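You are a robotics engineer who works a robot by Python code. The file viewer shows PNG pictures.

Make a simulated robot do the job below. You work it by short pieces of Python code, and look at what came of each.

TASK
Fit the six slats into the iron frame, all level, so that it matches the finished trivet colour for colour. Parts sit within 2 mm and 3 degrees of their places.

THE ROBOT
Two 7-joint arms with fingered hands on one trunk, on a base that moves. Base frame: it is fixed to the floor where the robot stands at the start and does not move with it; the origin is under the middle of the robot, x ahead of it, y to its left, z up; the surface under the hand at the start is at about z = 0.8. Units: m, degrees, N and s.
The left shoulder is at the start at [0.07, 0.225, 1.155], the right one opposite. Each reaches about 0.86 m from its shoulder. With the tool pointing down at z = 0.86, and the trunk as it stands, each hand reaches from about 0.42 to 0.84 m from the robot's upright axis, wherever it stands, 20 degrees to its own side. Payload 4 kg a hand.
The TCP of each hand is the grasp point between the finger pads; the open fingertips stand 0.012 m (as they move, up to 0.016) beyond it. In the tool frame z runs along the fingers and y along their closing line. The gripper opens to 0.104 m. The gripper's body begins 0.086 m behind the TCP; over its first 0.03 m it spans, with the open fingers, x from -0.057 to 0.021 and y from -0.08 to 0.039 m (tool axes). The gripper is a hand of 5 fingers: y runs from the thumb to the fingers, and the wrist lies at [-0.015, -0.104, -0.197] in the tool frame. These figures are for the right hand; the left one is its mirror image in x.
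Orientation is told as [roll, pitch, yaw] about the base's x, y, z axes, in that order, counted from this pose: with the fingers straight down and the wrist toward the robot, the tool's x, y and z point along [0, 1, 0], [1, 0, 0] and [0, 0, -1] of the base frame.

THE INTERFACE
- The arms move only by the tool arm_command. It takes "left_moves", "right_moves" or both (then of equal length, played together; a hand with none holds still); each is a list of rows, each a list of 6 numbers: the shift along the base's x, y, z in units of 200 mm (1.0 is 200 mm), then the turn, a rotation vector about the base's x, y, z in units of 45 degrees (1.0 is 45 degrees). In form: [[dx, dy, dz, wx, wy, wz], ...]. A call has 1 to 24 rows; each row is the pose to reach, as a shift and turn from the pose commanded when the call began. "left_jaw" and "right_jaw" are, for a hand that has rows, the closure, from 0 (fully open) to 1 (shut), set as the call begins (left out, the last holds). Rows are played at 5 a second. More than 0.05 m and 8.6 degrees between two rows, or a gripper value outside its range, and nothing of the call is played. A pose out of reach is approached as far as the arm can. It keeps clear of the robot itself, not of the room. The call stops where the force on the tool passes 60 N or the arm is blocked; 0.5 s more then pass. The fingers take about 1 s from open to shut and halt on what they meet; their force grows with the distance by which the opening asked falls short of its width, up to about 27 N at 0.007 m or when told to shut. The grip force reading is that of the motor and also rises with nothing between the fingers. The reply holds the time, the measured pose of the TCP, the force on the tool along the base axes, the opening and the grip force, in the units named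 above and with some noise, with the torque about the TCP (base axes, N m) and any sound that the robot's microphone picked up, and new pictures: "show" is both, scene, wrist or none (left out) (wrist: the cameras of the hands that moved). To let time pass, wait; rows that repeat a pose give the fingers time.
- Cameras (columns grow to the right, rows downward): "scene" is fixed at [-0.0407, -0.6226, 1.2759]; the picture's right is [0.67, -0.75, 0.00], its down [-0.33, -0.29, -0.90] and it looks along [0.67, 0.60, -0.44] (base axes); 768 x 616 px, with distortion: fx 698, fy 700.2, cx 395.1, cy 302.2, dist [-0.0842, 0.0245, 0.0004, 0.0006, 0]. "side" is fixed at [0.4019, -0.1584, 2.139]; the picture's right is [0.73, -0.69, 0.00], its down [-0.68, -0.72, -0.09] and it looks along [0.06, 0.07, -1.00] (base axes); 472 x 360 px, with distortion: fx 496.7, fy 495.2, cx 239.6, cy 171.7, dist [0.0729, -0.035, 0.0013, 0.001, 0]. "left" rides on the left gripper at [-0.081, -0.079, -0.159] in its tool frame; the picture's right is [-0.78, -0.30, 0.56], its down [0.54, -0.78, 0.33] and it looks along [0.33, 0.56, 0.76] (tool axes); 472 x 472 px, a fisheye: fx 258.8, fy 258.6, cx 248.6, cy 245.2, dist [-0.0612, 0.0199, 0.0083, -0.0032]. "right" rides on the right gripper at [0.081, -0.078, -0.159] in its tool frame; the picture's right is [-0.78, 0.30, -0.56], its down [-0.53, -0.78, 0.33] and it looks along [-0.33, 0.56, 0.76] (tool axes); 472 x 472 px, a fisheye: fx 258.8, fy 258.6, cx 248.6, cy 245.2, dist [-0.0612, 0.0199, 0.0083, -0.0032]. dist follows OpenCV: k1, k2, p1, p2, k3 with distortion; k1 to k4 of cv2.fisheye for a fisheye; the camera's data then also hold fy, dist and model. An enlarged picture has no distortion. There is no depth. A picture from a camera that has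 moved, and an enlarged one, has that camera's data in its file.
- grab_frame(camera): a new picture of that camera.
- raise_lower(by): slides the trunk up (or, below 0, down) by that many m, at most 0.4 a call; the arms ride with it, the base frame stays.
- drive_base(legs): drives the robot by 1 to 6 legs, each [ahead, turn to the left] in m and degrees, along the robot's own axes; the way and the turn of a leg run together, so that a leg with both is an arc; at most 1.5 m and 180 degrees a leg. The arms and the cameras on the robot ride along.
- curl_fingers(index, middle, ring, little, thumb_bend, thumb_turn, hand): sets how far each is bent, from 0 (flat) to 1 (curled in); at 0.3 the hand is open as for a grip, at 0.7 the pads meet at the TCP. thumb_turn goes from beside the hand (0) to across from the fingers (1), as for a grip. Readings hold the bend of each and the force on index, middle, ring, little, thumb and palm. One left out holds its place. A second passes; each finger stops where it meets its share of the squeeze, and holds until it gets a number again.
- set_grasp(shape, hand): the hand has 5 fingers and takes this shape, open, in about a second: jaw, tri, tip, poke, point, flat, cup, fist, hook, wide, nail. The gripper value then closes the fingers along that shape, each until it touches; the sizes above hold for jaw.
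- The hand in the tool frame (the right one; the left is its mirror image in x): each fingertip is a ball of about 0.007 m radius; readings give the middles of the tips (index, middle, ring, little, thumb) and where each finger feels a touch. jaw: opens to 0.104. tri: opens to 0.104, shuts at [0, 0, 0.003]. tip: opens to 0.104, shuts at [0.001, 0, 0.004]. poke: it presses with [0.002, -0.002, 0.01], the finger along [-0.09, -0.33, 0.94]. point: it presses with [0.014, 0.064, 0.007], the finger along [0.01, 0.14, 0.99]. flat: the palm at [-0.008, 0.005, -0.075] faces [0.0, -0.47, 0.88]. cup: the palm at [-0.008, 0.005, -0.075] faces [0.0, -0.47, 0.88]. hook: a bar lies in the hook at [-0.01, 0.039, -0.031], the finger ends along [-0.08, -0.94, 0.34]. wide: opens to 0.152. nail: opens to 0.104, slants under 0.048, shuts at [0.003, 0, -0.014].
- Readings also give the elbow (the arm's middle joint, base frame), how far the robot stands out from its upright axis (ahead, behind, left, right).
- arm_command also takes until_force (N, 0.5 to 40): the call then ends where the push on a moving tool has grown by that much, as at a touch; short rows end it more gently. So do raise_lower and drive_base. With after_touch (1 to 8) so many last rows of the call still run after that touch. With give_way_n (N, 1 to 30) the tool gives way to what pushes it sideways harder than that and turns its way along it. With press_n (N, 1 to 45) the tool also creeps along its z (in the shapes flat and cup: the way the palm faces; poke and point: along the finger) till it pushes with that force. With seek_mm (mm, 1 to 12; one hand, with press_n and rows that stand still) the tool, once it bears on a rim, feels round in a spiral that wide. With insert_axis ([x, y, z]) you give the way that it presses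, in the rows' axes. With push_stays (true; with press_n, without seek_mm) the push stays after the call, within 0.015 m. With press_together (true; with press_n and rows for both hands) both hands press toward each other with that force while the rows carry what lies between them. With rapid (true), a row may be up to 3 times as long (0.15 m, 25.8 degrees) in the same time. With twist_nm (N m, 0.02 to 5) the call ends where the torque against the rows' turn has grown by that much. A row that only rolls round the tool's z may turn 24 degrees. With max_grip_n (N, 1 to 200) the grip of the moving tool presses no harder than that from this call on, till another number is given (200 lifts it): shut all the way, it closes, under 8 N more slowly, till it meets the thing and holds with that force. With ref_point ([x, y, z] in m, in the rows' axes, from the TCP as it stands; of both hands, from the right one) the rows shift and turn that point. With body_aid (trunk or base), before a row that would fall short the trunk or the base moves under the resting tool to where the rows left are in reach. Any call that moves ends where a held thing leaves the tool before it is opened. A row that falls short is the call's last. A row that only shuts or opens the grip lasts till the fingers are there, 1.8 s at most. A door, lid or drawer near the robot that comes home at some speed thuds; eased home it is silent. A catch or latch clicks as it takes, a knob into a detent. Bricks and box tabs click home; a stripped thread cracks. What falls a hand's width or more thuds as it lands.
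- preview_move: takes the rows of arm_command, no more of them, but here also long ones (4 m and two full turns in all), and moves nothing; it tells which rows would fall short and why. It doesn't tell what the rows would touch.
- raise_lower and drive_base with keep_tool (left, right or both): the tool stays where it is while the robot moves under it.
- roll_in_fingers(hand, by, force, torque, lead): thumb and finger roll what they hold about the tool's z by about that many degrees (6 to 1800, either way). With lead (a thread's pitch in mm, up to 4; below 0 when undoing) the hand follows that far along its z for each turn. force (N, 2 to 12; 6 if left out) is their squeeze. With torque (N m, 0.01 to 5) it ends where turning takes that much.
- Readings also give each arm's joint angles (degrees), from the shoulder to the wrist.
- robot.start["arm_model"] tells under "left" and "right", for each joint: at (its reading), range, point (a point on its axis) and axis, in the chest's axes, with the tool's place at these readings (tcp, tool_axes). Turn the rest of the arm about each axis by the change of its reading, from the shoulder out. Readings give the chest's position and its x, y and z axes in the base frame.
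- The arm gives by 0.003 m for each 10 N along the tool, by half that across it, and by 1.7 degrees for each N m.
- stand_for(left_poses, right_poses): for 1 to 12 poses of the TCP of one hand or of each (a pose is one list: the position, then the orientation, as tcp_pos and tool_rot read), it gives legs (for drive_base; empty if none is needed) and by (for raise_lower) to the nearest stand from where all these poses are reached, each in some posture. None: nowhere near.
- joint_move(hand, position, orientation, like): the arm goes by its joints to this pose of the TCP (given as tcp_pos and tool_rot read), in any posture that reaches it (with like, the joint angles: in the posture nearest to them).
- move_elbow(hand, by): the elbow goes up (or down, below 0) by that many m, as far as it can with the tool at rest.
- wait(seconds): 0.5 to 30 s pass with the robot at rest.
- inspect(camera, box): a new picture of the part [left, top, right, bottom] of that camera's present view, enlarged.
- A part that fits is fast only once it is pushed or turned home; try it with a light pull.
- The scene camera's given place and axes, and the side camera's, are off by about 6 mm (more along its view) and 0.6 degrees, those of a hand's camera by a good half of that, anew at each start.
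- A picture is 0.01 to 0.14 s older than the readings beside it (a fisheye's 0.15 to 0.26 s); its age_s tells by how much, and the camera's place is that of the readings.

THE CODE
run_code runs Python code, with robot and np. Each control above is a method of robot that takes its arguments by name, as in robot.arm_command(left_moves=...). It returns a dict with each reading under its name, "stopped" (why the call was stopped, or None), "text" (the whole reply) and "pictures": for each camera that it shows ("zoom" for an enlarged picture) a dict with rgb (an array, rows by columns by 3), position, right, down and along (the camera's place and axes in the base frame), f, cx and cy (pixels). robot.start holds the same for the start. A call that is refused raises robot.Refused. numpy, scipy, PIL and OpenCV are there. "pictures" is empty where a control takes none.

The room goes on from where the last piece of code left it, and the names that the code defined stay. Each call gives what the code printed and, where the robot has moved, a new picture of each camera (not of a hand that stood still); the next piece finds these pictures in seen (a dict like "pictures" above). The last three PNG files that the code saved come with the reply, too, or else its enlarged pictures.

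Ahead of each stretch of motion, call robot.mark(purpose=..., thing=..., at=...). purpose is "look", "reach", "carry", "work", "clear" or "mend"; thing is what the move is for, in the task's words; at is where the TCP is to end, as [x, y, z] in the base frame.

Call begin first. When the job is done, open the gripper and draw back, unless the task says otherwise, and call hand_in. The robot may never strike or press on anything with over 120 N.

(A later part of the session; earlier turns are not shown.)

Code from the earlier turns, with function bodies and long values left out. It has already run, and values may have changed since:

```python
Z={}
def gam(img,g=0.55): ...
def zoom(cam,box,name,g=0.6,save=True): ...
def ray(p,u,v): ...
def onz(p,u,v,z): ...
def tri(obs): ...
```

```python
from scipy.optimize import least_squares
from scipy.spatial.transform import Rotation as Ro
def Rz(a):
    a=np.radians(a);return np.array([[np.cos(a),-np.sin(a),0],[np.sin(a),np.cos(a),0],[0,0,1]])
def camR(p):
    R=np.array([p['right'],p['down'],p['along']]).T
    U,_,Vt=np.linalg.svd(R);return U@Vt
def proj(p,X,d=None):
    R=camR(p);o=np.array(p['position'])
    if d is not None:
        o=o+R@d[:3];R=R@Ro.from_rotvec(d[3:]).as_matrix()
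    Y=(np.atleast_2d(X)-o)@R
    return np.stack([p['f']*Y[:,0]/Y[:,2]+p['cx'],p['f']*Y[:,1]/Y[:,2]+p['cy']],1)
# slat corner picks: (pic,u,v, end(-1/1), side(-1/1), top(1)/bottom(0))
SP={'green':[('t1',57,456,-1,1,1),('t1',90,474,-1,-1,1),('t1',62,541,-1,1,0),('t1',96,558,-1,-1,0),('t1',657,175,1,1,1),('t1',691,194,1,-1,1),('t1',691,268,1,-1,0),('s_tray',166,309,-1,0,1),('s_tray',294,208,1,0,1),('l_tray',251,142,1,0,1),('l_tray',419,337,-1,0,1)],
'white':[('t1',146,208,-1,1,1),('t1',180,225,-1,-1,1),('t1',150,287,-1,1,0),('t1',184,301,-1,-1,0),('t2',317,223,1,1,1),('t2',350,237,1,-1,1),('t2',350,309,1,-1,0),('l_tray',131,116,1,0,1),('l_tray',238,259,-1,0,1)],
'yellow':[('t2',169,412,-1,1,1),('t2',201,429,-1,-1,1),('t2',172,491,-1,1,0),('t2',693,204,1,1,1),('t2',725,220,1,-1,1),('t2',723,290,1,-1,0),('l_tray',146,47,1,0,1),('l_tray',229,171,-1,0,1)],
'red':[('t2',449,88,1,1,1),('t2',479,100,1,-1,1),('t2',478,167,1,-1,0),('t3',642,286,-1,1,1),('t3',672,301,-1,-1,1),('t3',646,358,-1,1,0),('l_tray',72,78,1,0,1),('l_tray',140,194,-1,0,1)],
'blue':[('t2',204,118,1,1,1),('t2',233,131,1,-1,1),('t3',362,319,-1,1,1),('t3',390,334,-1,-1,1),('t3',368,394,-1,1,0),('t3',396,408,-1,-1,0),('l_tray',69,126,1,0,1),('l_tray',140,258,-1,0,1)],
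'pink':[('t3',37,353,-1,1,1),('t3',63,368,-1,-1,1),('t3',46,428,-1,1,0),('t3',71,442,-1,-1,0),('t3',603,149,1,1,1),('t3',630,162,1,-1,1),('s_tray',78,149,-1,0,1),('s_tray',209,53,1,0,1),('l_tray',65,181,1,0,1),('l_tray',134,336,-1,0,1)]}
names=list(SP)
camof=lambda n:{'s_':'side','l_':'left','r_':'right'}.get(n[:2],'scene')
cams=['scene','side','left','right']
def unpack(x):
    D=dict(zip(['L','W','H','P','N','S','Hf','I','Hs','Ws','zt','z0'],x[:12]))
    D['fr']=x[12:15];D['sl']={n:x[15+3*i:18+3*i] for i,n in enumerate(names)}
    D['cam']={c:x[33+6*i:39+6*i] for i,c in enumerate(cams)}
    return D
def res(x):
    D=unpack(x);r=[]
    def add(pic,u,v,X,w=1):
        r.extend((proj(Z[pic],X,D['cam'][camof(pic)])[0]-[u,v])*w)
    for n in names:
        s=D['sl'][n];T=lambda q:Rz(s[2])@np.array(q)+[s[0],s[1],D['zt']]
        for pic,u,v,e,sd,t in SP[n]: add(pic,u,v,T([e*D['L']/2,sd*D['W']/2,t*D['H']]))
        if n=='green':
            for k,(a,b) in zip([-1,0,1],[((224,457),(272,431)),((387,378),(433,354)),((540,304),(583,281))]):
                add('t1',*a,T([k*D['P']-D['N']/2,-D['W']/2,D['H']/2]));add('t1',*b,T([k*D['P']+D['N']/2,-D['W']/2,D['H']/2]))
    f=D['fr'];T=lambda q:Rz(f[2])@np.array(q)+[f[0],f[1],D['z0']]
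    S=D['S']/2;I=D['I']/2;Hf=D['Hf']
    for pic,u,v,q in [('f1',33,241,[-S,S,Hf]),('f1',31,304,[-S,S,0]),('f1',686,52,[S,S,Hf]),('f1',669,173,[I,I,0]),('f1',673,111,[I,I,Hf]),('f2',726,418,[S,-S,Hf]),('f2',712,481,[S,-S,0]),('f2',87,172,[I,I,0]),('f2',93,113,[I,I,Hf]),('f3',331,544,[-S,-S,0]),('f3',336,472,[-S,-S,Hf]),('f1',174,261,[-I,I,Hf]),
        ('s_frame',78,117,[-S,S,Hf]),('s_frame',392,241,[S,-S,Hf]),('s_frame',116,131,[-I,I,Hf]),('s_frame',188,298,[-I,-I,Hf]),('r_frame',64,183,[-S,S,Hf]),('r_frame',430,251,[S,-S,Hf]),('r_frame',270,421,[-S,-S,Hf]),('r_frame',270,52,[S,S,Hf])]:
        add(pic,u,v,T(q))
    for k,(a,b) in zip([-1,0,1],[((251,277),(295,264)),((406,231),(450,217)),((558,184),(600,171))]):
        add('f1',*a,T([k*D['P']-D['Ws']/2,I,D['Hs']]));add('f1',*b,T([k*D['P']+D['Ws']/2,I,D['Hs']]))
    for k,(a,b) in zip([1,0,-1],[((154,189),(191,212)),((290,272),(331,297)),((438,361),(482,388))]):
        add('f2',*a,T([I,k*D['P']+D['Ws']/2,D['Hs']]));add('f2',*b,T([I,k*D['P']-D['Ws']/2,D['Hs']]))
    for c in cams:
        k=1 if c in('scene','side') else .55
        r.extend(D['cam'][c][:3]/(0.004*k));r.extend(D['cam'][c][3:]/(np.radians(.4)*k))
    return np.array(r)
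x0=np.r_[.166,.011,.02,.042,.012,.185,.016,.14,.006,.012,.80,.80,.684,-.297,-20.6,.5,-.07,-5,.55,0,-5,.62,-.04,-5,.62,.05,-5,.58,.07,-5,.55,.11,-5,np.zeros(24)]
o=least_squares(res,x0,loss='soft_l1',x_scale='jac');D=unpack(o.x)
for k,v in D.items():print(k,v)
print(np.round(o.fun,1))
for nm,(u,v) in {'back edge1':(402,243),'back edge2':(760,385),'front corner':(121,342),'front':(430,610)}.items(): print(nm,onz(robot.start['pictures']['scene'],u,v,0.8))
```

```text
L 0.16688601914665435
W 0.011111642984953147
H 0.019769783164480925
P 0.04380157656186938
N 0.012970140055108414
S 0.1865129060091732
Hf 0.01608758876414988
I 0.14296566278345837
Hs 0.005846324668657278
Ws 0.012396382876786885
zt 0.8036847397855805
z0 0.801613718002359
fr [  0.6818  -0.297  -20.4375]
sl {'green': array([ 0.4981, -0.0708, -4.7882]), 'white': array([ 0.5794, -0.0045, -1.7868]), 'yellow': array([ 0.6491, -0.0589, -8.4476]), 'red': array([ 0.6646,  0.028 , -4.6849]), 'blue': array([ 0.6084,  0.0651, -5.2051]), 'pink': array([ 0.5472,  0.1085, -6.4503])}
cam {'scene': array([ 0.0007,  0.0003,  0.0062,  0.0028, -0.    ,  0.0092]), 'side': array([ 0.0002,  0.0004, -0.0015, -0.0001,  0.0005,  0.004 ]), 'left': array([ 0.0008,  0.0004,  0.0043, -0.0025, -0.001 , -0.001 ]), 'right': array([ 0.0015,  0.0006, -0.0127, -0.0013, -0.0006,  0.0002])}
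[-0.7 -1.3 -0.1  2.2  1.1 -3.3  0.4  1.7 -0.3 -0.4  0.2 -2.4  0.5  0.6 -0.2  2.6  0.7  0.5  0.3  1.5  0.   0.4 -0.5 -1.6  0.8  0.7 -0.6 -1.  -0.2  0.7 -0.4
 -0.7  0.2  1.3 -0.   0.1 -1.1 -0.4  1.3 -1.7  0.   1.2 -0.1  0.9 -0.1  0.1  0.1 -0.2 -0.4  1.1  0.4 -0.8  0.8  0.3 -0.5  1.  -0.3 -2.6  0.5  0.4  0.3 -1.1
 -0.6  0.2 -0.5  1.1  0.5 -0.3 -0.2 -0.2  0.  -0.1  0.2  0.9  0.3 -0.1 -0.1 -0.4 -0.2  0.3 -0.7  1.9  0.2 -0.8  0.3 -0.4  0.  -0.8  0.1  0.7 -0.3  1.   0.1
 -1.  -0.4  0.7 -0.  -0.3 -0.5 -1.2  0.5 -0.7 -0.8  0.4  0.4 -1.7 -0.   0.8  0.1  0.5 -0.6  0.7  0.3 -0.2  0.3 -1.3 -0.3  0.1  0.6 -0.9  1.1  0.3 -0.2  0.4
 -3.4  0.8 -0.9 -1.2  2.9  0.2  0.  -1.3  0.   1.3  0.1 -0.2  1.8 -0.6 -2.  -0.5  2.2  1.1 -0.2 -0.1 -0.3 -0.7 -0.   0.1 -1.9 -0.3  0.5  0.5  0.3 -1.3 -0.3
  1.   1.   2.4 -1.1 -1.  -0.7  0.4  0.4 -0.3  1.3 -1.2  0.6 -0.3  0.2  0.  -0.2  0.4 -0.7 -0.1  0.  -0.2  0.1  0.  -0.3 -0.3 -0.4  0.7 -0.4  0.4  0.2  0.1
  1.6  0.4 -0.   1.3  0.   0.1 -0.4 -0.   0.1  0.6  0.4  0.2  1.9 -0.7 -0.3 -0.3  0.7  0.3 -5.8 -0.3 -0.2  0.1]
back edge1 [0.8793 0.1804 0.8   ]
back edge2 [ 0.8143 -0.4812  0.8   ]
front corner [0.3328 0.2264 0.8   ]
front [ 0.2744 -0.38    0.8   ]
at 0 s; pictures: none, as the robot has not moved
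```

```python
src = r'''
import numpy as np, cv2
from PIL import Image
from scipy.optimize import least_squares
from scipy.spatial.transform import Rotation as Ro
from scipy.ndimage import map_coordinates, gaussian_filter
NOTCH={'green':[1,1,1],'white':[1,1,-1],'yellow':[-1,1,-1],'red':[1,-1,1],'blue':[-1,-1,1],'pink':[-1,-1,-1]}
def slat_geom(n,G):
    # local: x along, y across, z up from bottom
    L,W,H,P,N,c=G['L'],G['W'],G['H'],G['P'],G['N'],G['c']
    E=[];B=[]
    for up in (1,-1):
        z=H if up==1 else 0.
        xs=[-L/2];pr=[]
        for k,s in zip((-1,0,1),NOTCH[n]):
            if s==up:
                cc=c if up==1 else 0
                xs+= [k*P-N/2-cc,k*P+N/2+cc]
                for y in(-W/2,W/2):
                    E.append([[k*P-N/2,y,H/2+up*0],[k*P+N/2,y,H/2]])
                    for e in(-1,1): E.append([[k*P+e*N/2,y,H/2],[k*P+e*N/2,y,z-up*c]])
        xs.append(L/2)
        for a,b in zip(xs[::2],xs[1::2]):
            for y in(-W/2,W/2): E.append([[a,y,z],[b,y,z]])
            aa=a if a<=-L/2 else a-(c if up==1 else 0); bb=b if b>=L/2 else b+(c if up==1 else 0)
            B.append([[aa,-W/2,min(z,H/2)],[bb,W/2,max(z,H/2)]])
        for e in(-1,1): E.append([[e*L/2,-W/2,z],[e*L/2,W/2,z]])
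    for e in(-1,1):
        for y in(-W/2,W/2): E.append([[e*L/2,y,0],[e*L/2,y,H]])
    return np.array(E),np.array(B)
def frame_geom(G):
    S,Hf,I,Hs,Ws,P,c,Wi,bv=G['S']/2,G['Hf'],G['I']/2,G['Hs'],G['Ws'],G['P'],G['cf'],G['Wi']/2,G['bv']
    E=[];B=[]
    e=[[[S-bv,-S+.003,Hf-bv],[S-bv,S-.003,Hf-bv]]]
    xs=[-I]
    for k in(-1,0,1):
        xs+=[k*P-Ws/2,k*P+Ws/2]
        e.append([[I,k*P-Ws/2,Hs],[I,k*P+Ws/2,Hs]])
        for s in(-1,1):
            e.append([[I,k*P+s*Ws/2,Hs],[I,k*P+s*Ws/2,Hf-c]])
            e.append([[I,k*P+s*Ws/2,Hs],[Wi,k*P+s*Ws/2,Hs]])
    xs.append(I)
    b=[[[Wi,-S+.001,0],[S-.001,S-.001,Hf-.0005]],[[I,-Wi,0],[Wi,Wi,Hs]]]
    for a,d in zip(xs[::2],xs[1::2]):
        e.append([[I,a+c,Hf],[I,d-c,Hf]])
        b.append([[I,a if a>-I else -Wi,0],[Wi,d if d<I else Wi,Hf]])
    e.append([[I,I,0.001],[I,I,Hf]])
    e.append([[I,-I,G['zb']],[I,I,G['zb']]])
    e=np.array(e);b=np.array(b)
    for q in range(4):
        R=np.round(Ro.from_euler('z',90*q,degrees=True).as_matrix())
        E.append(e@R.T);B.append(np.sort(b@R.T,axis=1))
    return np.concatenate(E),np.concatenate(B)
def geom(n,G): return frame_geom(G) if n=='frame' else slat_geom(n,G)
def camR(p):
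    R=np.array([p['right'],p['down'],p['along']]).T
    U,_,Vt=np.linalg.svd(R);return U@Vt
def campose(p,d=None):
    if '_R' not in p: p['_R']=camR(p)
    R=p['_R'];o=np.array(p['position'])
    if d is not None:
        o=o+R@d[:3];R=R@Ro.from_rotvec(d[3:]).as_matrix()
    return R,o
def projRo(p,X,R,o):
    Y=(np.atleast_2d(X)-o)@R
    return np.stack([p['f']*Y[:,0]/Y[:,2]+p['cx'],p['f']*Y[:,1]/Y[:,2]+p['cy']],1)
def poseRT(q): # x,y,z, roll,pitch (about own axes), yaw in degrees
    return Ro.from_euler('xyz',q[3:6],degrees=True).as_matrix(),np.array(q[:3])
def occluded(X,o,objs,G,eps=0.00025):
    occ=np.zeros(len(X),bool)
    for n,(R,t) in objs:
        _,B=geom(n,G);x=(X-t)@R;d=(o-t)@R-x
        d=np.where(abs(d)<1e-9,1e-9,d)
        for lo,hi in B:
            t1=(lo+eps-x)/d;t2=(hi-eps-x)/d
            tn=np.minimum(t1,t2).max(1);tf=np.maximum(t1,t2).min(1)
            occ|=(tn<tf)&(tf>0.001)&(tn<1)
    return occ
def samples(n,G,step=0.003):
    E,_=geom(n,G);idx=[];ts=[]
    for i,(a,b) in enumerate(E):
        l=np.linalg.norm(b-a);m=max(2,int((l-0.002)/step)+1)
        for t in np.linspace(0.0015/l,1-0.0015/l,m): idx.append(i);ts.append(t)
    return np.array(idx),np.array(ts)
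def pts(n,G,idx,ts):
    E,_=geom(n,G);return E[idx,0]+(E[idx,1]-E[idx,0])*ts[:,None],E[idx,1]-E[idx,0]
def prep(p):
    if '_I' not in p:
        I=255*(p['rgb']/255.)**0.6
        p['_I']=np.stack([gaussian_filter(I[...,k],0.9) for k in range(3)],-1)
    return p['_I']
def match(p,cp,n,pose,objs,G,rad,thr=2.0,mask=None):
    R,o=cp;idx,ts=samples(n,G);x,dx=pts(n,G,idx,ts)
    X=x@pose[0].T+pose[1];dX=dx@pose[0].T;dX/=np.linalg.norm(dX,axis=1)[:,None]
    u=projRo(p,X,R,o);tg=projRo(p,X+dX*0.001,R,o)-u;ln=np.linalg.norm(tg,axis=1);tg/=ln[:,None]
    nr=np.stack([-tg[:,1],tg[:,0]],1);h,w=p['rgb'].shape[:2]
    dep=(X-o)@R[:,2];ppm=p['f']/dep*0.001
    ok=(dep>0.03)&(u[:,0]>8)&(u[:,0]<w-8)&(u[:,1]>8)&(u[:,1]<h-8)&~occluded(X,o,objs,G)&(ln>0.3*ppm)
    if mask is not None: ok&=~mask(X,u)
    if not ok.any(): return None
    idx,ts,u,nr,tg,ppm=idx[ok],ts[ok],u[ok],nr[ok],tg[ok],ppm[ok]
    r=max(2.0,rad*np.median(ppm));s=np.arange(-r-1,r+1.01,0.25);I=prep(p)
    prof=0
    for a in(-2,-1,0,1,2):
        Q=u[:,None,:]+nr[:,None,:]*s[None,:,None]+tg[:,None,:]*a*max(.6,0.3*np.median(ppm))
        prof=prof+np.stack([map_coordinates(I[...,k],[Q[...,1],Q[...,0]],order=1,mode='nearest') for k in range(3)],-1)/5
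    g=np.linalg.norm(prof[:,4:]-prof[:,:-4],axis=2);sm=s[2:-2]
    g=gaussian_filter(g,(0,1.5))
    gw=g*np.exp(-0.5*(sm/(r*0.9))**2)
    pk=np.zeros_like(g,bool);pk[:,1:-1]=(g[:,1:-1]>=g[:,:-2])&(g[:,1:-1]>g[:,2:])
    gw=np.where(pk,gw,0);j=np.clip(gw.argmax(1),1,len(sm)-2);ii=np.arange(len(j))
    a,b,c=g[ii,j-1],g[ii,j],g[ii,j+1];off=sm[j]+0.25*0.5*(a-c)/np.minimum(a-2*b+c,-1e-6)
    k=(b>thr)&(gw[ii,j]>0)
    if not k.any(): return None
    return dict(n=n,idx=idx[k],ts=ts[k],uv=(u+nr*off[:,None])[k],nr=nr[k],w=np.clip(b[k]/8,0.3,1))
def mres(p,cp,m,pose,G):
    x,_=pts(m['n'],G,m['idx'],m['ts'])
    return ((projRo(p,x@pose[0].T+pose[1],*cp)-m['uv'])*m['nr']).sum(1)
def overlay(p,cp,objs,G,name=None,g=0.55,draw=None,sc=1):
    im=(255*(p['rgb']/255.)**g).astype(np.uint8).copy()
    if sc!=1: im=cv2.resize(im,None,fx=sc,fy=sc,interpolation=cv2.INTER_CUBIC)
    for n,pose in (draw or objs):
        idx,ts=samples(n,G,0.0015);x,_=pts(n,G,idx,ts);X=x@pose[0].T+pose[1]
        ok=~occluded(X,cp[1],objs,G)&((X-cp[1])@cp[0][:,2]>0.03)
        for u,v in (projRo(p,X[ok],*cp)+.5)*sc-.5:
            if abs(u)<3000 and abs(v)<3000: cv2.circle(im,(int(u*16),int(v*16)),12,(0,255,255) if n=='frame' else (255,0,255),-1,cv2.LINE_AA,4)
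    if name: Image.fromarray(im).save(name+'.png')
    return im
'''
open('vis.py','w').write(src);exec(src)
G=dict(L=.1669,W=.011,H=.02,P=.0438,N=.0126,c=.0015,S=.1865,Hf=.016,I=.143,Hs=.006,Ws=.0124,cf=.0015,Wi=.1685,bv=.0003,zb=.0003)
CAM={c:D['cam'][c].copy() for c in cams};CAM['right']*=0
POSE={n:np.r_[D['sl'][n][:2],D['zt'],0,0,D['sl'][n][2]] for n in names}
POSE['frame']=np.r_[D['fr'][:2],D['z0'],0,0,D['fr'][2]]
# more zooms from the fixed side camera and the resting hand cameras
import io,contextlib
with contextlib.redirect_stdout(io.StringIO()):
    zoom('side',[205,120,285,195],'s_t1',save=False);zoom('side',[235,75,315,150],'s_t2',save=False);zoom('side',[178,78,258,138],'s_t3',save=False);zoom('side',[302,140,402,230],'s_f2',save=False)
    zoom('left',[345,195,445,295],'l_t1',save=False);zoom('left',[340,285,445,390],'l_t2',save=False);zoom('left',[405,245,472,345],'l_t3',save=False);zoom('left',[415,120,472,220],'l_f',save=False)
    zoom('right',[40,200,130,295],'r_t1',save=False);zoom('right',[55,135,150,225],'r_t2',save=False);zoom('right',[0,140,90,225],'r_t3',save=False)
    zoom('right',[152,185,232,265],'r_f1',save=False);zoom('right',[185,222,268,305],'r_f2',save=False)
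pics0=['f1','f2','f3','t1','t2','t3','tray','frame','s_t1','s_t2','s_t3','s_f2','l_t1','l_t2','l_t3','l_f','r_t1','r_t2','r_t3','r_f1','r_f2']
gk=['L','W','H','P','N','S','Hf','I','Hs','Ws','bv','zb']
def pack(): return np.r_[[G[k] for k in gk],POSE['frame'][[0,1,2,5]],POSE['green'][2],np.concatenate([POSE[n][[0,1,5]] for n in names]),np.concatenate([CAM[c] for c in cams])]
def unp(x):
    g=dict(G);g.update(zip(gk,x));i=len(gk)
    P={'frame':np.r_[x[i:i+3],0,0,x[i+3]]};zt=x[i+4];i+=5
    for n in names: P[n]=np.r_[x[i:i+2],zt,0,0,x[i+2]];i+=3
    C={}
    for c in cams: C[c]=x[i:i+6];i+=6
    return g,P,C
import time
t0=time.time()
for rad in (2.0,1.2,0.8):
    objs=[(n,poseRT(POSE[n])) for n in POSE];M=[]
    for pn in pics0:
        p=Z[pn];cp=campose(p,CAM[camof(pn)])
        for n,pose in objs:
            m=match(p,cp,n,pose,objs,G,rad if camof(pn)!='scene' else rad/2)
            if m is not None: M.append((pn,m))
    def res(x):
        g,P,C=unp(x);r=[]
        for pn,m in M: r.append(mres(Z[pn],campose(Z[pn],C[camof(pn)]),m,poseRT(P[m['n']]),g)*m['w']*0.5)
        r=np.concatenate(r);r=np.sign(r)*np.sqrt(0.25*np.log1p((r/0.5)**2))
        pr=[]
        for c in cams:
            k=1 if c in('scene','side') else .55
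            pr+=list(C[c][:3]/(0.004*k))+list(C[c][3:]/(np.radians(.4)*k))
        return np.r_[r,pr]
    o=least_squares(res,pack(),x_scale='jac',max_nfev=12);G,POSE,CAM=unp(o.x)
    print(rad,len(o.fun),np.std(o.fun),time.time()-t0)
print({k:round(v*1000,2) for k,v in G.items()});
for k in POSE:print(k,POSE[k])
for k in CAM:print(k,CAM[k][:3]*1000,np.degrees(CAM[k][3:]))
objs=[(n,poseRT(POSE[n])) for n in POSE]
ov=lambda pn,sc=1:overlay(Z[pn],campose(Z[pn],CAM[camof(pn)]),objs,G,sc=sc)
Image.fromarray(np.hstack([ov('f1'),ov('t1')])).save('o1.png')
Image.fromarray(np.hstack([ov('r_f1'),ov('l_t1'),ov('r_t1')])).save('o2.png')
Image.fromarray(np.hstack([ov('s_f2'),ov('s_t1')])).save('o3.png')
```

```text
2.0 9827 0.33544171164754893 23.437872648239136
1.2 7372 0.23675948263279842 47.50879192352295
0.8 7133 0.2216529308941318 71.41623449325562
{'L': np.float64(167.07), 'W': np.float64(11.9), 'H': np.float64(19.5), 'P': np.float64(43.89), 'N': np.float64(12.99), 'c': 1.5, 'S': np.float64(10.41), 'Hf': np.float64(-5570.11), 'I': np.float64(383.67), 'Hs': np.float64(24461701922.79), 'Ws': np.float64(6.91), 'cf': 1.5, 'Wi': 168.5, 'bv': np.float64(-88.16), 'zb': np.float64(-2370.13)}
frame [  0.6827  -0.2988   6.3034   0.       0.     -15.1804]
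green [ 0.4974 -0.0724  0.8085  0.      0.     -4.8113]
white [ 0.5783 -0.0062  0.8085  0.      0.     -1.7684]
yellow [ 0.6486 -0.0604  0.8085  0.      0.     -8.4873]
red [ 0.6636  0.0264  0.8085  0.      0.     -4.6935]
blue [ 0.6069  0.0632  0.8085  0.      0.     -5.1486]
pink [ 0.5456  0.1066  0.8085  0.      0.     -6.3397]
scene [ 1.7532 -5.9872  0.3784] [-0.0089 -0.0121  0.4319]
side [ 0.0468 -0.6955 -3.8343] [-0.0878  0.0815  0.1039]
left [3.2614 0.5228 1.0548] [-0.0014 -0.1735 -0.0018]
right [-1.2966 -0.6789 -0.7705] [0.0708 0.1791 0.0023]
Traceback (most recent call last):
  File "code8", line 178, in <module>
    Image.fromarray(np.hstack([ov('f1'),ov('t1')])).save('o1.png')
                               ~~^^^^^^
  File "code8", line 177, in <lambda>
    ov=lambda pn,sc=1:overlay(Z[pn],campose(Z[pn],CAM[camof(pn)]),objs,G,sc=sc)
                      ~~~~~~~^^^^^^^^^^^^^^^^^^^^^^^^^^^^^^^^^^^^^^^^^^^^^^^^^^
numpy._core._exceptions._ArrayMemoryError: Unable to allocate 122. GiB for an array with shape (16307804995,) and data type float64
at 0 s; pictures: 030_zoom.png, 031_zoom.png, 032_zoom.png
```

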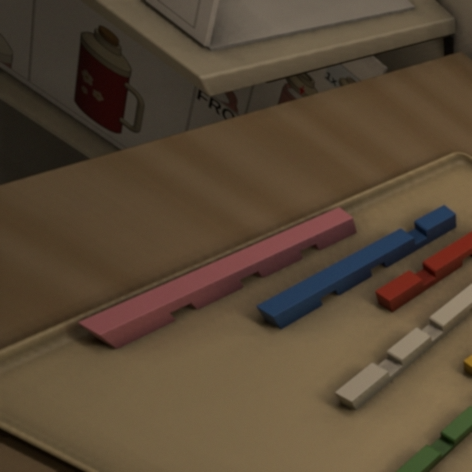

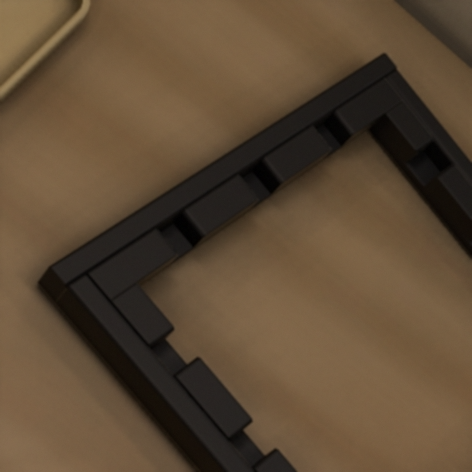

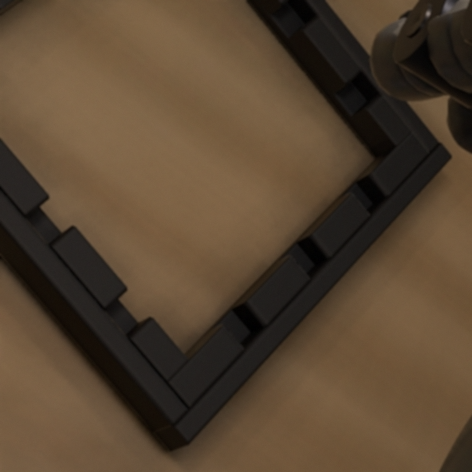

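```python
_geom0=geom;_gc={}
def geom(n,G):
    k=(n,)+tuple(G.values())
    if k not in _gc:
        if len(_gc)>2000:_gc.clear()
        _gc[k]=_geom0(n,G)
    return _gc[k]
G0=dict(L=.167,W=.012,H=.0195,P=.0439,N=.013,c=.0015,S=.1865,Hf=.016,I=.143,Hs=.006,Ws=.0128,cf=.0015,Wi=.1685,bv=.0003,zb=.0003)
G=dict(G0)
CAM={c:D['cam'][c].copy() for c in cams};CAM['right']*=0
POSE={n:np.r_[D['sl'][n][:2],D['zt'],0,0,D['sl'][n][2]] for n in names}
POSE['frame']=np.r_[D['fr'][:2],D['z0'],0,0,D['fr'][2]]
gk=['L','W','H','P','N','S','Hf','I','Hs','Ws']
t0=time.time()
for rad in (2.5,1.5,1.0,0.8):
    objs=[(n,poseRT(POSE[n])) for n in POSE];M=[]
    for pn in pics0:
        p=Z[pn];cp=campose(p,CAM[camof(pn)])
        for n,pose in objs:
            m=match(p,cp,n,pose,objs,G,rad if camof(pn)!='scene' else rad/2)
            if m is not None: M.append((pn,m))
    def res(x):
        g,P,C=unp(x);r=[];RT={n:poseRT(P[n]) for n in P}
        for pn,m in M: r.append(mres(Z[pn],campose(Z[pn],C[camof(pn)]),m,RT[m['n']],g)*m['w']*0.5)
        r=np.concatenate(r);r=np.sign(r)*np.sqrt(0.25*np.log1p((r/0.5)**2))
        pr=[(g[k]-G0[k])/0.0005 for k in gk]
        for c in cams:
            k=1 if c in('scene','side') else .55
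            pr+=list(C[c][:3]/(0.004*k))+list(C[c][3:]/(np.radians(.4)*k))
        return np.r_[r,pr]
    o=least_squares(res,pack(),x_scale='jac',max_nfev=12);G,POSE,CAM=unp(o.x)
    print(rad,len(o.fun),np.std(o.fun),time.time()-t0)
print({k:round(float(v)*1000,2) for k,v in G.items()});
for k in POSE:print(k,POSE[k])
for k in CAM:print(k,CAM[k][:3]*1000,np.degrees(CAM[k][3:]))
objs=[(n,poseRT(POSE[n])) for n in POSE]
ov=lambda pn,sc=1:overlay(Z[pn],campose(Z[pn],CAM[camof(pn)]),objs,G,sc=sc)
Image.fromarray(np.hstack([ov('f1'),ov('t1')])).save('o1.png')
Image.fromarray(np.hstack([ov('r_f1'),ov('l_t1'),ov('r_t1')])).save('o2.png')
Image.fromarray(np.hstack([ov('s_f2'),ov('s_t1')])).save('o3.png')
```

```text
2.5 10080 0.35575022073625434 13.80658745765686
1.5 9851 0.2722657700060567 27.39596462249756
1.0 9728 0.251905677387321 40.398279666900635
0.8 9677 0.24692363408206758 55.0830397605896
{'L': 166.83, 'W': 11.88, 'H': 19.46, 'P': 43.8, 'N': 12.97, 'c': 1.5, 'S': 186.7, 'Hf': 16.16, 'I': 143.28, 'Hs': 5.19, 'Ws': 12.88, 'cf': 1.5, 'Wi': 168.5, 'bv': 0.3, 'zb': 0.3}
frame [  0.6857  -0.3006   0.8062   0.       0.     -20.3211]
green [ 0.5008 -0.0746  0.8085  0.      0.     -4.7827]
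white [ 0.5816 -0.0085  0.8085  0.      0.     -1.7398]
yellow [ 0.6518 -0.0625  0.8085  0.      0.     -8.4577]
red [ 0.6668  0.0241  0.8085  0.      0.     -4.6576]
blue [ 0.6101  0.0609  0.8085  0.      0.     -5.1051]
pink [ 0.5489  0.1042  0.8085  0.      0.     -6.2959]
scene [ 6.3486 -6.4021  2.6823] [-0.0116 -0.0589  0.4232]
side [ 1.4778 -0.0031 -2.1684] [-0.028   0.1899  0.0849]
left [ 4.1629 -2.0052  2.5271] [ 0.0783 -0.1624 -0.1255]
right [-3.6568  0.6702 -5.0676] [ 0.2733  0.9496 -0.0766]
at 0 s; pictures: o1.png, o2.png, o3.png
```

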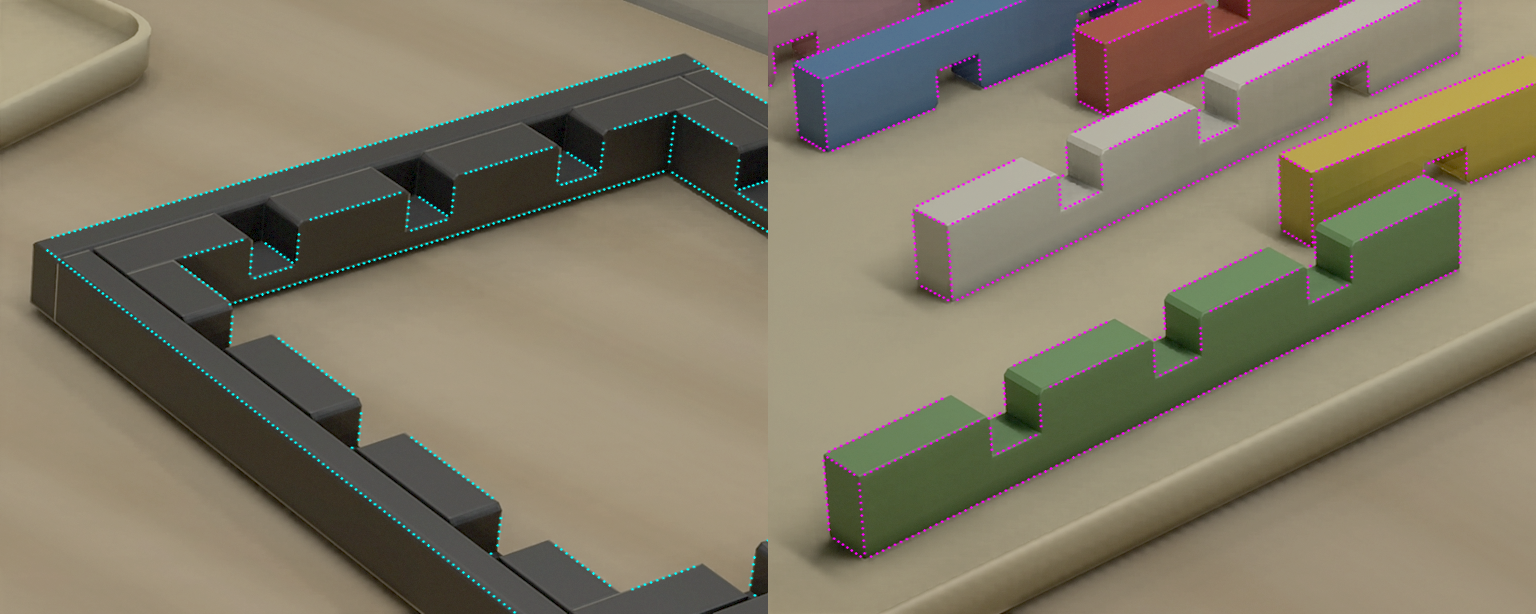

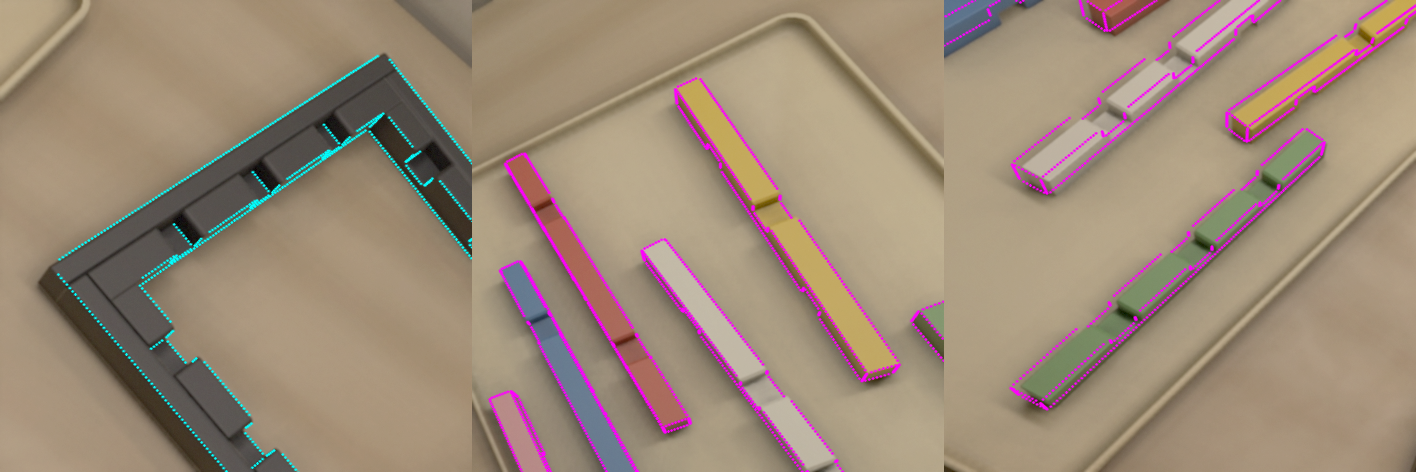

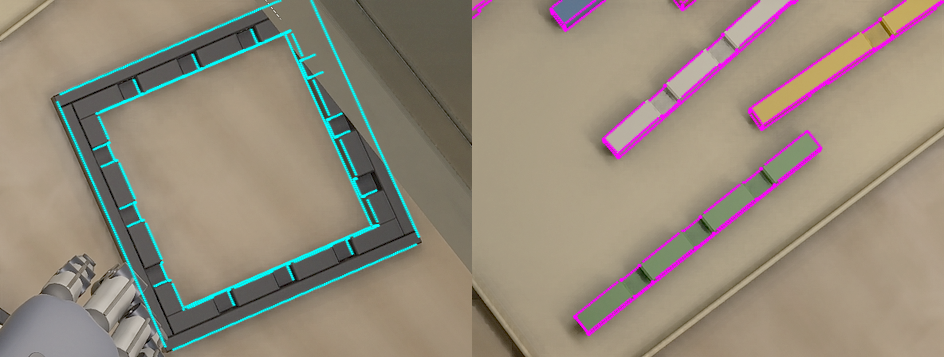

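```python
class BA:
    def __init__(s): s.v={};s.mu={};s.sg={};s.F=[]
    def var(s,k,val,sg,mu=None):
        s.v[k]=np.array(val,float);s.mu[k]=np.array(val if mu is None else mu,float);s.sg[k]=np.ones(len(s.v[k]))*np.array(sg,float)
    def solve(s,F,free=None,it=6,c=1.0):
        keys=[k for k in s.v if any(k in f[0] for f in F) and (free is None or k in free)]
        off={};n=0
        for k in keys: off[k]=n;n+=len(s.v[k])
        for _ in range(it):
            H=np.zeros((n,n));b=np.zeros(n);rs=[]
            for ks,fn,wt in F:
                fk=[k for k in ks if k in off]
                if not fk: continue
                r=fn(s.v);w=wt**2/(1+(r/c)**2);J=[];ix=[];rs.append(r)
                for k in fk:
                    for i in range(len(s.v[k])):
                        if s.sg[k][i]<1e-8: continue
                        h=min(s.sg[k][i],1.)*1e-3;v=dict(s.v);v[k]=s.v[k].copy();v[k][i]+=h
                        J.append((fn(v)-r)/h);ix.append(off[k]+i)
                J=np.array(J);H[np.ix_(ix,ix)]+=(J*w)@J.T;b[ix]+=(J*w)@r
            for k in keys:
                i=slice(off[k],off[k]+len(s.v[k]));iw=1/np.maximum(s.sg[k],1e-9)**2
                H[i,i]+=np.diag(iw);b[i]+=iw*(s.v[k]-s.mu[k])
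            sc=1/np.sqrt(np.diag(H));Hs=H*sc*sc[:,None];d=-sc*np.linalg.solve(Hs,b*sc)
            for k in keys: s.v[k]=s.v[k]+d[off[k]:off[k]+len(s.v[k])]
        C=np.linalg.inv(Hs)*sc*sc[:,None];s.sd={k:np.sqrt(np.diag(C))[off[k]:off[k]+len(s.v[k])] for k in keys}
        rs=np.concatenate(rs);return len(rs),float(np.median(abs(rs)))
ba=BA()
for c in cams:
    k=1 if c in('scene','side') else .55
    ba.var('cam_'+c,CAM[c] if c!='right' else np.zeros(6),[.004*k,.004*k,.006*k]+[np.radians(.4)*k]*3,np.zeros(6))
ba.var('G',[G[k] for k in gk],0.0005,[G0[k] for k in gk])
ba.var('zt',[POSE['green'][2]],0.02)
for n in names: ba.var('tray_'+n,POSE[n][[0,1,5]],[.02,.02,5])
ba.var('frame0',POSE['frame'][[0,1,2,5]],[.02,.02,.02,5])
def Gv(v):
    g=dict(G0);g.update(zip(gk,v['G']));return g
# a placement = (name, variable keys, function v -> (R,t))
def pl_tray(n): return (n,['tray_'+n,'zt'],lambda v:(Rz(v['tray_'+n][2]),np.r_[v['tray_'+n][:2],v['zt']]))
def pl_frame(k='frame0'): return ('frame',[k],lambda v:(Rz(v[k][3]),v[k][:3]))
def cam_of(p):
    ks=['cam_'+p['cam']]+([p['shot']] if p.get('shot') else [])
    return ks,(lambda v:campose(p,sum(v[k] for k in ks)))
def factors(p,pls,rad,only=None,wt=0.4,mask=None):
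    ck,cf=cam_of(p);g=Gv(ba.v);objs=[(n,f(ba.v)) for n,_,f in pls];F=[]
    for (n,ks,f),(_,pose) in zip(pls,objs):
        if only and n not in only: continue
        m=match(p,cf(ba.v),n,pose,objs,g,rad,mask=mask)
        if m is not None and len(m['idx'])>8:
            F.append((ck+ks+['G'],(lambda v,m=m,f=f:mres(p,cf(v),m,f(v),Gv(v))),m['w']*wt))
    return F
def show(p,pls,sc=1): return overlay(p,cam_of(p)[1](ba.v),[(n,f(ba.v)) for n,_,f in pls],Gv(ba.v),sc=sc)
for pn in Z: Z[pn]['cam']=camof(pn)
PL0=[pl_tray(n) for n in names]+[pl_frame()]
rp={'green':((254,370),(369,264)),'white':((251,276),(358,192)),'yellow':((339,256),(427,193)),'red':((280,209),(376,146)),'blue':((198,216),(323,149)),'pink':((76,229),(254,151))}
def fman(v):
    r=[]
    for n in rp:
        R,t=pl_tray(n)[2](v)
        r.append((projRo(Z['r_tray'],np.array([[-.0835,0,.0195],[.0835,0,.0195]])@R.T+t,*campose(Z['r_tray'],v['cam_right']))-rp[n]).ravel())
    R,t=pl_frame()[2](v);S=.093
    r.append((projRo(Z['r_frame'],np.array([[-S,S,.016],[S,-S,.016],[-S,-S,.016],[S,S,.016]])@R.T+t,*campose(Z['r_frame'],v['cam_right']))-[(64,183),(430,251),(270,421),(270,52)]).ravel())
    return np.concatenate(r)
print(ba.solve([(['cam_right'],fman,1.)],c=3),ba.v['cam_right'])
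t0=time.time()
for rad in(1.5,1.0,0.8):
    F0=sum([factors(Z[pn],PL0,rad if camof(pn)!='scene' else rad*.6) for pn in pics0],[])
    print(ba.solve(F0,it=4),time.time()-t0)
def rep(keys=None):
    for k in keys or ba.v:
        if k.startswith('shot') and not keys: continue
        v=ba.v[k];sd=ba.sd.get(k,v*0)
        if k.startswith(('cam','shot')): print(k,np.round(np.r_[v[:3]*1000,np.degrees(v[3:])],2),'+-',np.round(np.r_[sd[:3]*1000,np.degrees(sd[3:])],2))
        elif k=='G': print(dict(zip(gk,np.round(v*1000,2).tolist())))
        else: print(k,v,'+-',sd)
rep()
Image.fromarray(np.hstack([show(Z[k],PL0) for k in('r_f1','r_f2','r_t1')])).save('o2.png')
```

```text
(32, 0.9153394509095705) [ 0.0047  0.0005 -0.0103  0.0028  0.0048 -0.0011]
(10866, 0.27431627067212294) 3.7120299339294434
(10892, 0.26091833629495825) 6.898498773574829
(10885, 0.2561432694331467) 10.952033996582031
cam_scene [ 2.45 -5.14  6.21  0.03  0.04  0.43] +- [2.06 1.68 2.   0.02 0.11 0.06]
cam_side [-0.49 -0.36  1.21  0.04  0.19  0.11] +- [2.78 2.98 2.25 0.13 0.12 0.13]
cam_left [ 3.54  0.11  4.74  0.09 -0.22 -0.11] +- [1.54 1.52 1.93 0.1  0.12 0.1 ]
cam_right [ 0.18 -0.32 -7.58  0.23  0.24  0.13] +- [1.49 1.52 1.8  0.09 0.06 0.1 ]
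{'L': 166.78, 'W': 11.87, 'H': 19.42, 'P': 43.81, 'N': 12.99, 'S': 186.89, 'Hf': 16.14, 'I': 143.29, 'Hs': 5.19, 'Ws': 12.89}
zt [0.807] +- [0.0019]
tray_green [ 0.5007 -0.0716 -4.8076] +- [0.0017 0.0015 0.1322]
tray_white [ 0.5816 -0.0057 -1.7603] +- [0.0017 0.0015 0.1321]
tray_yellow [ 0.6517 -0.0596 -8.4822] +- [0.0017 0.0016 0.1322]
tray_red [ 0.6669  0.0269 -4.6755] +- [0.0017 0.0016 0.134 ]
tray_blue [ 0.6102  0.0636 -5.1058] +- [0.0017 0.0016 0.1351]
tray_pink [ 0.5491  0.1068 -6.2961] +- [0.0018 0.0016 0.1373]
frame0 [  0.6854  -0.2974   0.8046 -20.3859] +- [0.0017 0.0016 0.0019 0.1272]
at 0 s; pictures: o2.png
```

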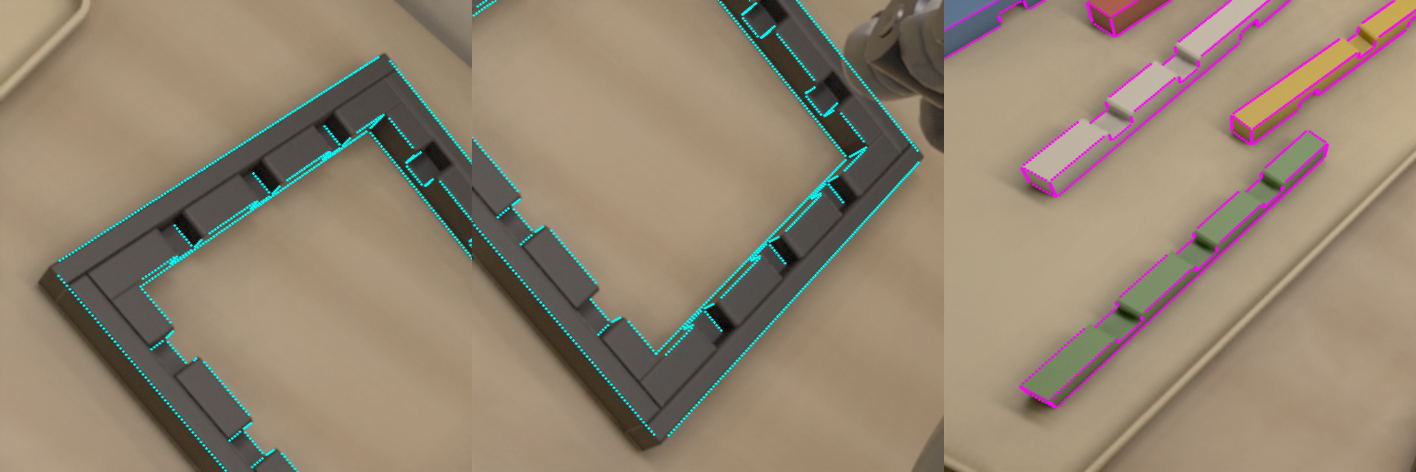

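```python
R0=np.array([[0,1,0],[1,0,0],[0,0,-1.]]).T
def toolR(rpy): return Ro.from_euler('xyz',rpy,degrees=True).as_matrix()@R0
def rpyof(R): return Ro.from_matrix(R@R0.T).as_euler('xyz',degrees=True)
last=robot.start
CMD=[np.array(last['right_tcp_pos'],float),toolR([0,0,0])]
def brief(r,keys=('tcp_pos','tool_rot','ft_force','torque','finger_gap','gripper_force','finger forces','elbow','joint angles')):
    print('t',r.get('t'),'stopped',r['stopped'],{k:r.get('right_'+k) for k in keys})
def rows_of(poses):
    return [list(np.r_[(p-CMD[0])/0.2,Ro.from_matrix(R@CMD[1].T).as_rotvec(degrees=True)/45]) for p,R in poses]
def preview(poses):
    r=robot.preview_move(right_moves=rows_of(poses));print(r['text'])
robot.mark(purpose='reach',thing='green slat',at=[0.525,-0.074,0.825])
last=robot.set_grasp(shape='tri',hand='right');print(last['text'])
preview([(np.array([0.525,-0.074,0.87]),toolR([0,0,85])),(np.array([0.525,-0.074,0.825]),toolR([0,0,85])),(np.array([0.525,-0.074,0.88]),toolR([0,0,85])),(np.array([0.677,-0.32,0.88]),toolR([0,0,-20.4])),(np.array([0.677,-0.32,0.825]),toolR([0,0,-20.4])),(np.array([0.677,-0.32,0.88]),toolR([0,0,-20.4])),(np.array([0.69,0.025,0.87]),toolR([0,0,85])),(np.array([0.69,0.025,0.825]),toolR([0,0,85])),(np.array([0.69,-0.345,0.87]),toolR([0,0,69.6])),(np.array([0.69,-0.345,0.825]),toolR([0,0,69.6])),(np.array([0.57,0.104,0.825]),toolR([0,0,84]))])
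```

```text
t: 0.9
left_tcp_pos: [0.5954, 0.1322, 1.1175]
left_tool_rot: [0.0, 0.0, -0.1]
left_ft_force: [-0.1, 0.1, -0.8]
left_torque: [0.01, 0.0, 0.01]
left_finger_gap: 0.1038
left_gripper_force: 0.1
left_shape: jaw
left_bend: [0.3, 0.3, 0.3, 0.3, 0.3, 0.97]
left_finger forces: [0.1, 0.0, 0.0, 0.0, 0.0, 0.0]
left_fingertips: [[-0.0055, 0.0577, 0.0029], [0.0115, 0.0585, 0.0045], [0.0283, 0.0606, -0.0007], [0.043, 0.057, -0.019], [0.0003, -0.0593, 0.0022]]
left_joint angles: [73.8, 18.8, -34.8, 96.2, 37.7, -115.2, 39.3]
left_elbow: [0.3753, 0.3198, 1.083]
right_tcp_pos: [0.4672, -0.255, 1.1156]
right_tool_rot: [0.2, 0.0, 0.1]
right_ft_force: [0.0, 0.4, -0.2]
right_torque: [0.04, 0.01, -0.01]
right_finger_gap: 0.102
right_gripper_force: 0.2
right_shape: tri
right_bend: [0.31, 0.3, 0.92, 0.92, 0.3, 0.97]
right_finger forces: [0.0, 0.0, 0.1, 0.0, 0.1, 0.0]
right_fingertips: [[0.0092, 0.0587, 0.0019], [-0.0087, 0.0593, 0.0044], [-0.025, -0.0075, -0.0497], [-0.037, -0.0074, -0.0564], [-0.0003, -0.0591, 0.0019]]
right_joint angles: [-10.2, 132.5, 25.3, 124.0, 99.6, -50.9, 56.9]
right_elbow: [0.1288, -0.4621, 1.3772]
trunk travel left (down, up): [-0.65, 0.29]
robot x, y, heading: [-0.0, -0.0007, -0.1]
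stands out: [0.672, 0.27, 0.395, 0.543]
chest position: [0.002, -0.0001, 1.1549]
chest axes: [[1.0, 0.0, -0.0001], [0.0, 1.0, 0.0001], [0.0001, -0.0001, 1.0]]
right hand would fall short: row 1, 2, 3, 4, 5, 6, 7, 8, 9, 10, 11 (row 1: joint 1, 2 at its end (1 is at the shoulder); short by 0.03 m and 8.0 degrees; another posture of the arm reaches the last pose; with body_aid the robot looks for a place from which the rows are in reach)
right fingertips at the last pose, as now bent (base frame): [[0.568, 0.163, 0.823], [0.586, 0.162, 0.822], [0.595, 0.094, 0.876], [0.607, 0.091, 0.882], [0.564, 0.046, 0.824]]
at 1 s; pictures: scene, side
```

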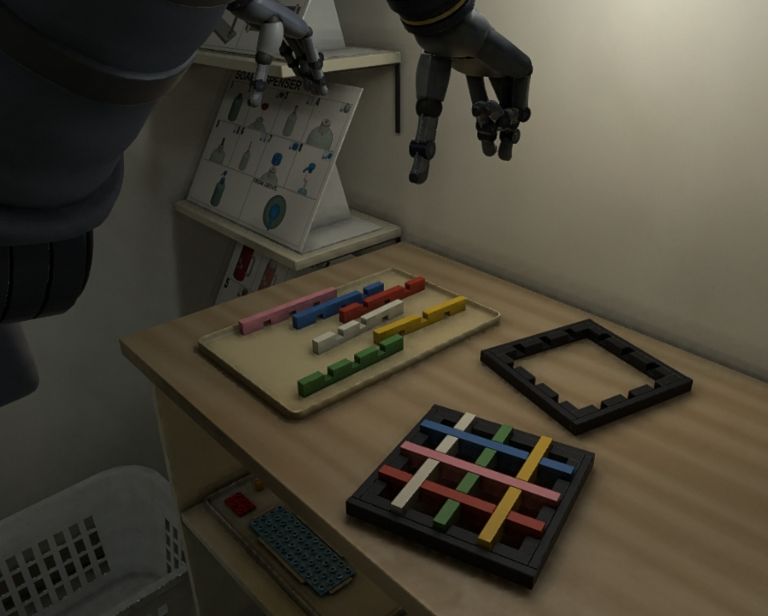

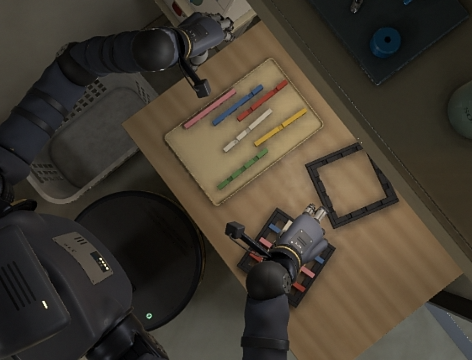

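```python
AM=robot.start['arm_model']['right']
aq=np.array(AM['at']);ap=np.array(AM['point']);aa=np.array(AM['axis']);aa/=np.linalg.norm(aa,axis=1)[:,None];rng=np.array(AM['range'])
TA=np.array(AM['tool_axes']).T
def fk(q,chest=np.array([0.002,0,1.1549])):
    R=np.eye(3);t=np.zeros(3);P=[]
    for i in range(7):
        P.append(R@ap[i]+t+chest)
        Ri=Ro.from_rotvec(aa[i]*np.radians(q[i]-aq[i])).as_matrix()
        t=t+R@(ap[i]-Ri@ap[i]);R=R@Ri
    return R@np.array(AM['tcp'])+t+chest,R@TA,np.array(P)
def ik(p,R,q0,chest=np.array([0.002,0,1.1549]),w=1e-4):
    def f(q):
        a,b,_=fk(q,chest);return np.r_[(a-p)*1000,Ro.from_matrix(b@R.T).as_rotvec(degrees=True)*3,(q-q0)*w]
    o=least_squares(f,np.clip(q0,rng[:,0]+1,rng[:,1]-1),bounds=(rng[:,0],rng[:,1]),max_nfev=40)
    return o.x,np.linalg.norm(o.fun[:6])
rs=np.random.RandomState(0)
KP={'green pick':([0.525,-0.074,0.825],85),'B place':([0.677,-0.32,0.825],-20.4),'red pick':([0.69,0.025,0.825],85),'A place':([0.69,-0.345,0.825],69.6),'pink pick':([0.57,0.104,0.825],84)}
for k,(p,y) in KP.items():
    S=[]
    for i in range(30):
        q,e=ik(np.array(p),toolR([0,0,y]),rs.uniform(rng[:,0],rng[:,1]))
        if e<1: S.append((min((q-rng[:,0]).min(),(rng[:,1]-q).min()),q,fk(q)[2][3]))
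    print(k)
    for m,q,e in sorted(S,key=lambda s:s[2][2]): print('  ',round(m),np.round(q),np.round(e,2))
```

```text
green pick
   23 [ 36.  16. -26.  90.  61. -92. -49.] [ 0.27 -0.31  0.91]
   31 [ 40.  23. -37.  90.  69. -84. -45.] [ 0.28 -0.34  0.93]
   39 [ 46.  29. -48.  90.  76. -76. -43.] [ 0.29 -0.37  0.96]
   41 [ 48.  30. -51.  90.  79. -74. -42.] [ 0.3  -0.38  0.97]
   33 [ 55.  34. -63.  90. -95.  66. 139.] [ 0.31 -0.4   1.  ]
   33 [ 58.  35. -66.  90. -93.  64. 139.] [ 0.31 -0.4   1.01]
   54 [ 71.  38. -86.  90.  99. -52. -42.] [ 0.33 -0.41  1.07]
   47 [  81.   38. -100.   90.  108.  -45.  -44.] [ 0.34 -0.41  1.11]
   36 [  88.   36. -111.   90.  -63.   39.  132.] [ 0.35 -0.4   1.14]
   35 [  89.   36. -112.   90.  -61.   38.  131.] [ 0.35 -0.4   1.14]
   14 [ 102.   28. -133.   90.  -34.   27.  114.] [ 0.37 -0.37  1.2 ]
B place
   36 [ 38.  16.  -8.  77.   4. -79.  23.] [ 0.28 -0.31  0.92]
   36 [ 39.  21. -15.  77.  10. -79.  28.] [ 0.28 -0.34  0.93]
   37 [ 39.  23. -18.  77.  12. -78.  31.] [ 0.28 -0.35  0.93]
   1 [ 44. -13.  32.  77. 153.  73. 171.] [ 0.31 -0.16  0.93]
   2 [ 45. -14.  35.  77. 151.  72. 170.] [ 0.31 -0.15  0.94]
   0 [  41.   27.  -24.   77. -164.   77. -145.] [ 0.28 -0.37  0.94]
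   3 [  43.   29.  -28.   77. -161.   76. -142.] [ 0.28 -0.38  0.95]
   40 [ 44.  32. -33.  77.  22. -75.  41.] [ 0.28 -0.39  0.96]
   1 [ 53. -22.  52.  77. 141.  66. 159.] [ 0.33 -0.11  0.98]
   11 [  48.   36.  -41.   77. -153.   73. -134.] [ 0.29 -0.41  0.98]
   0 [ 54. -23.  54.  77. 140.  65. 158.] [ 0.33 -0.11  0.98]
   0 [ 54. -23.  54.  77. 140.  65. 158.] [ 0.33 -0.11  0.98]
   42 [ 48.  36. -42.  77.  27. -73.  46.] [ 0.29 -0.41  0.98]
   50 [ 62.  44. -69.  77.  39. -65.  59.] [ 0.3  -0.44  1.04]
   26 [  66.   44.  -75.   77. -138.   63. -119.] [ 0.3  -0.44  1.06]
   34 [  89.   43. -113.   77.   55.  -50.   75.] [ 0.32 -0.44  1.14]
   0 [ 97. -23. 126.  77. -71. -30. -54.] [ 0.38 -0.11  1.18]
   3 [100. -20. 134.  77. 107.  25. 123.] [ 0.38 -0.12  1.2 ]
   5 [ 104.   34. -142.   77. -114.   37.  -94.] [ 0.35 -0.4   1.21]
   6 [103. -17. 140.  77. 104.  21. 120.] [ 0.39 -0.14  1.21]
   6 [103. -17. 141.  77. 104.  21. 120.] [ 0.39 -0.14  1.21]
   2 [ 105.   33. -145.   77.   67.  -34.   88.] [ 0.35 -0.39  1.22]
   0 [ 106.   32. -147.   77.   68.  -33.   88.] [ 0.35 -0.39  1.22]
   0 [ 106.   32. -147.   77. -112.   33.  -92.] [ 0.35 -0.39  1.22]
   0 [106. -14. 147.  77. 102.  16. 117.] [ 0.39 -0.16  1.23]
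red pick
A place
pink pick
   22 [  53.   -1.  -47.   63. -120.   75.  139.] [ 0.34 -0.2   0.97]
   22 [ 53.  -1. -47.  63.  60. -75. -41.] [ 0.34 -0.2   0.97]
   24 [ 56.   1. -54.  63.  66. -71. -39.] [ 0.35 -0.21  0.98]
   24 [ 56.   1. -54.  63.  67. -71. -39.] [ 0.35 -0.22  0.98]
   28 [ 63.   5. -68.  63.  79. -63. -36.] [ 0.37 -0.24  1.01]
   28 [ 64.   5. -69.  63.  79. -62. -36.] [ 0.37 -0.24  1.01]
   28 [ 65.   6. -71.  63. -99.  61. 144.] [ 0.37 -0.24  1.02]
   30 [ 70.   7. -80.  63.  89. -56. -36.] [ 0.38 -0.25  1.04]
   28 [ 70.   7. -81.  63. -90.  55. 144.] [ 0.38 -0.25  1.05]
   30 [ 71.   7. -83.  63.  92. -54. -36.] [ 0.38 -0.25  1.05]
   28 [ 71.   7. -83.  63. -88.  54. 144.] [ 0.39 -0.25  1.05]
   28 [ 72.   7. -84.  63. -87.  54. 144.] [ 0.39 -0.25  1.05]
   30 [ 73.   7. -86.  64.  95. -52. -36.] [ 0.39 -0.25  1.06]
   30 [ 75.   7. -90.  64.  98. -50. -36.] [ 0.39 -0.25  1.07]
   28 [ 76.   7. -91.  63. -81.  49. 144.] [ 0.39 -0.25  1.07]
   30 [  82.    7. -103.   64.  112.  -43.  -39.] [ 0.4  -0.24  1.11]
   30 [  83.    7. -103.   64.  113.  -42.  -39.] [ 0.4  -0.24  1.11]
at 1 s; pictures: none, as the robot has not moved
```

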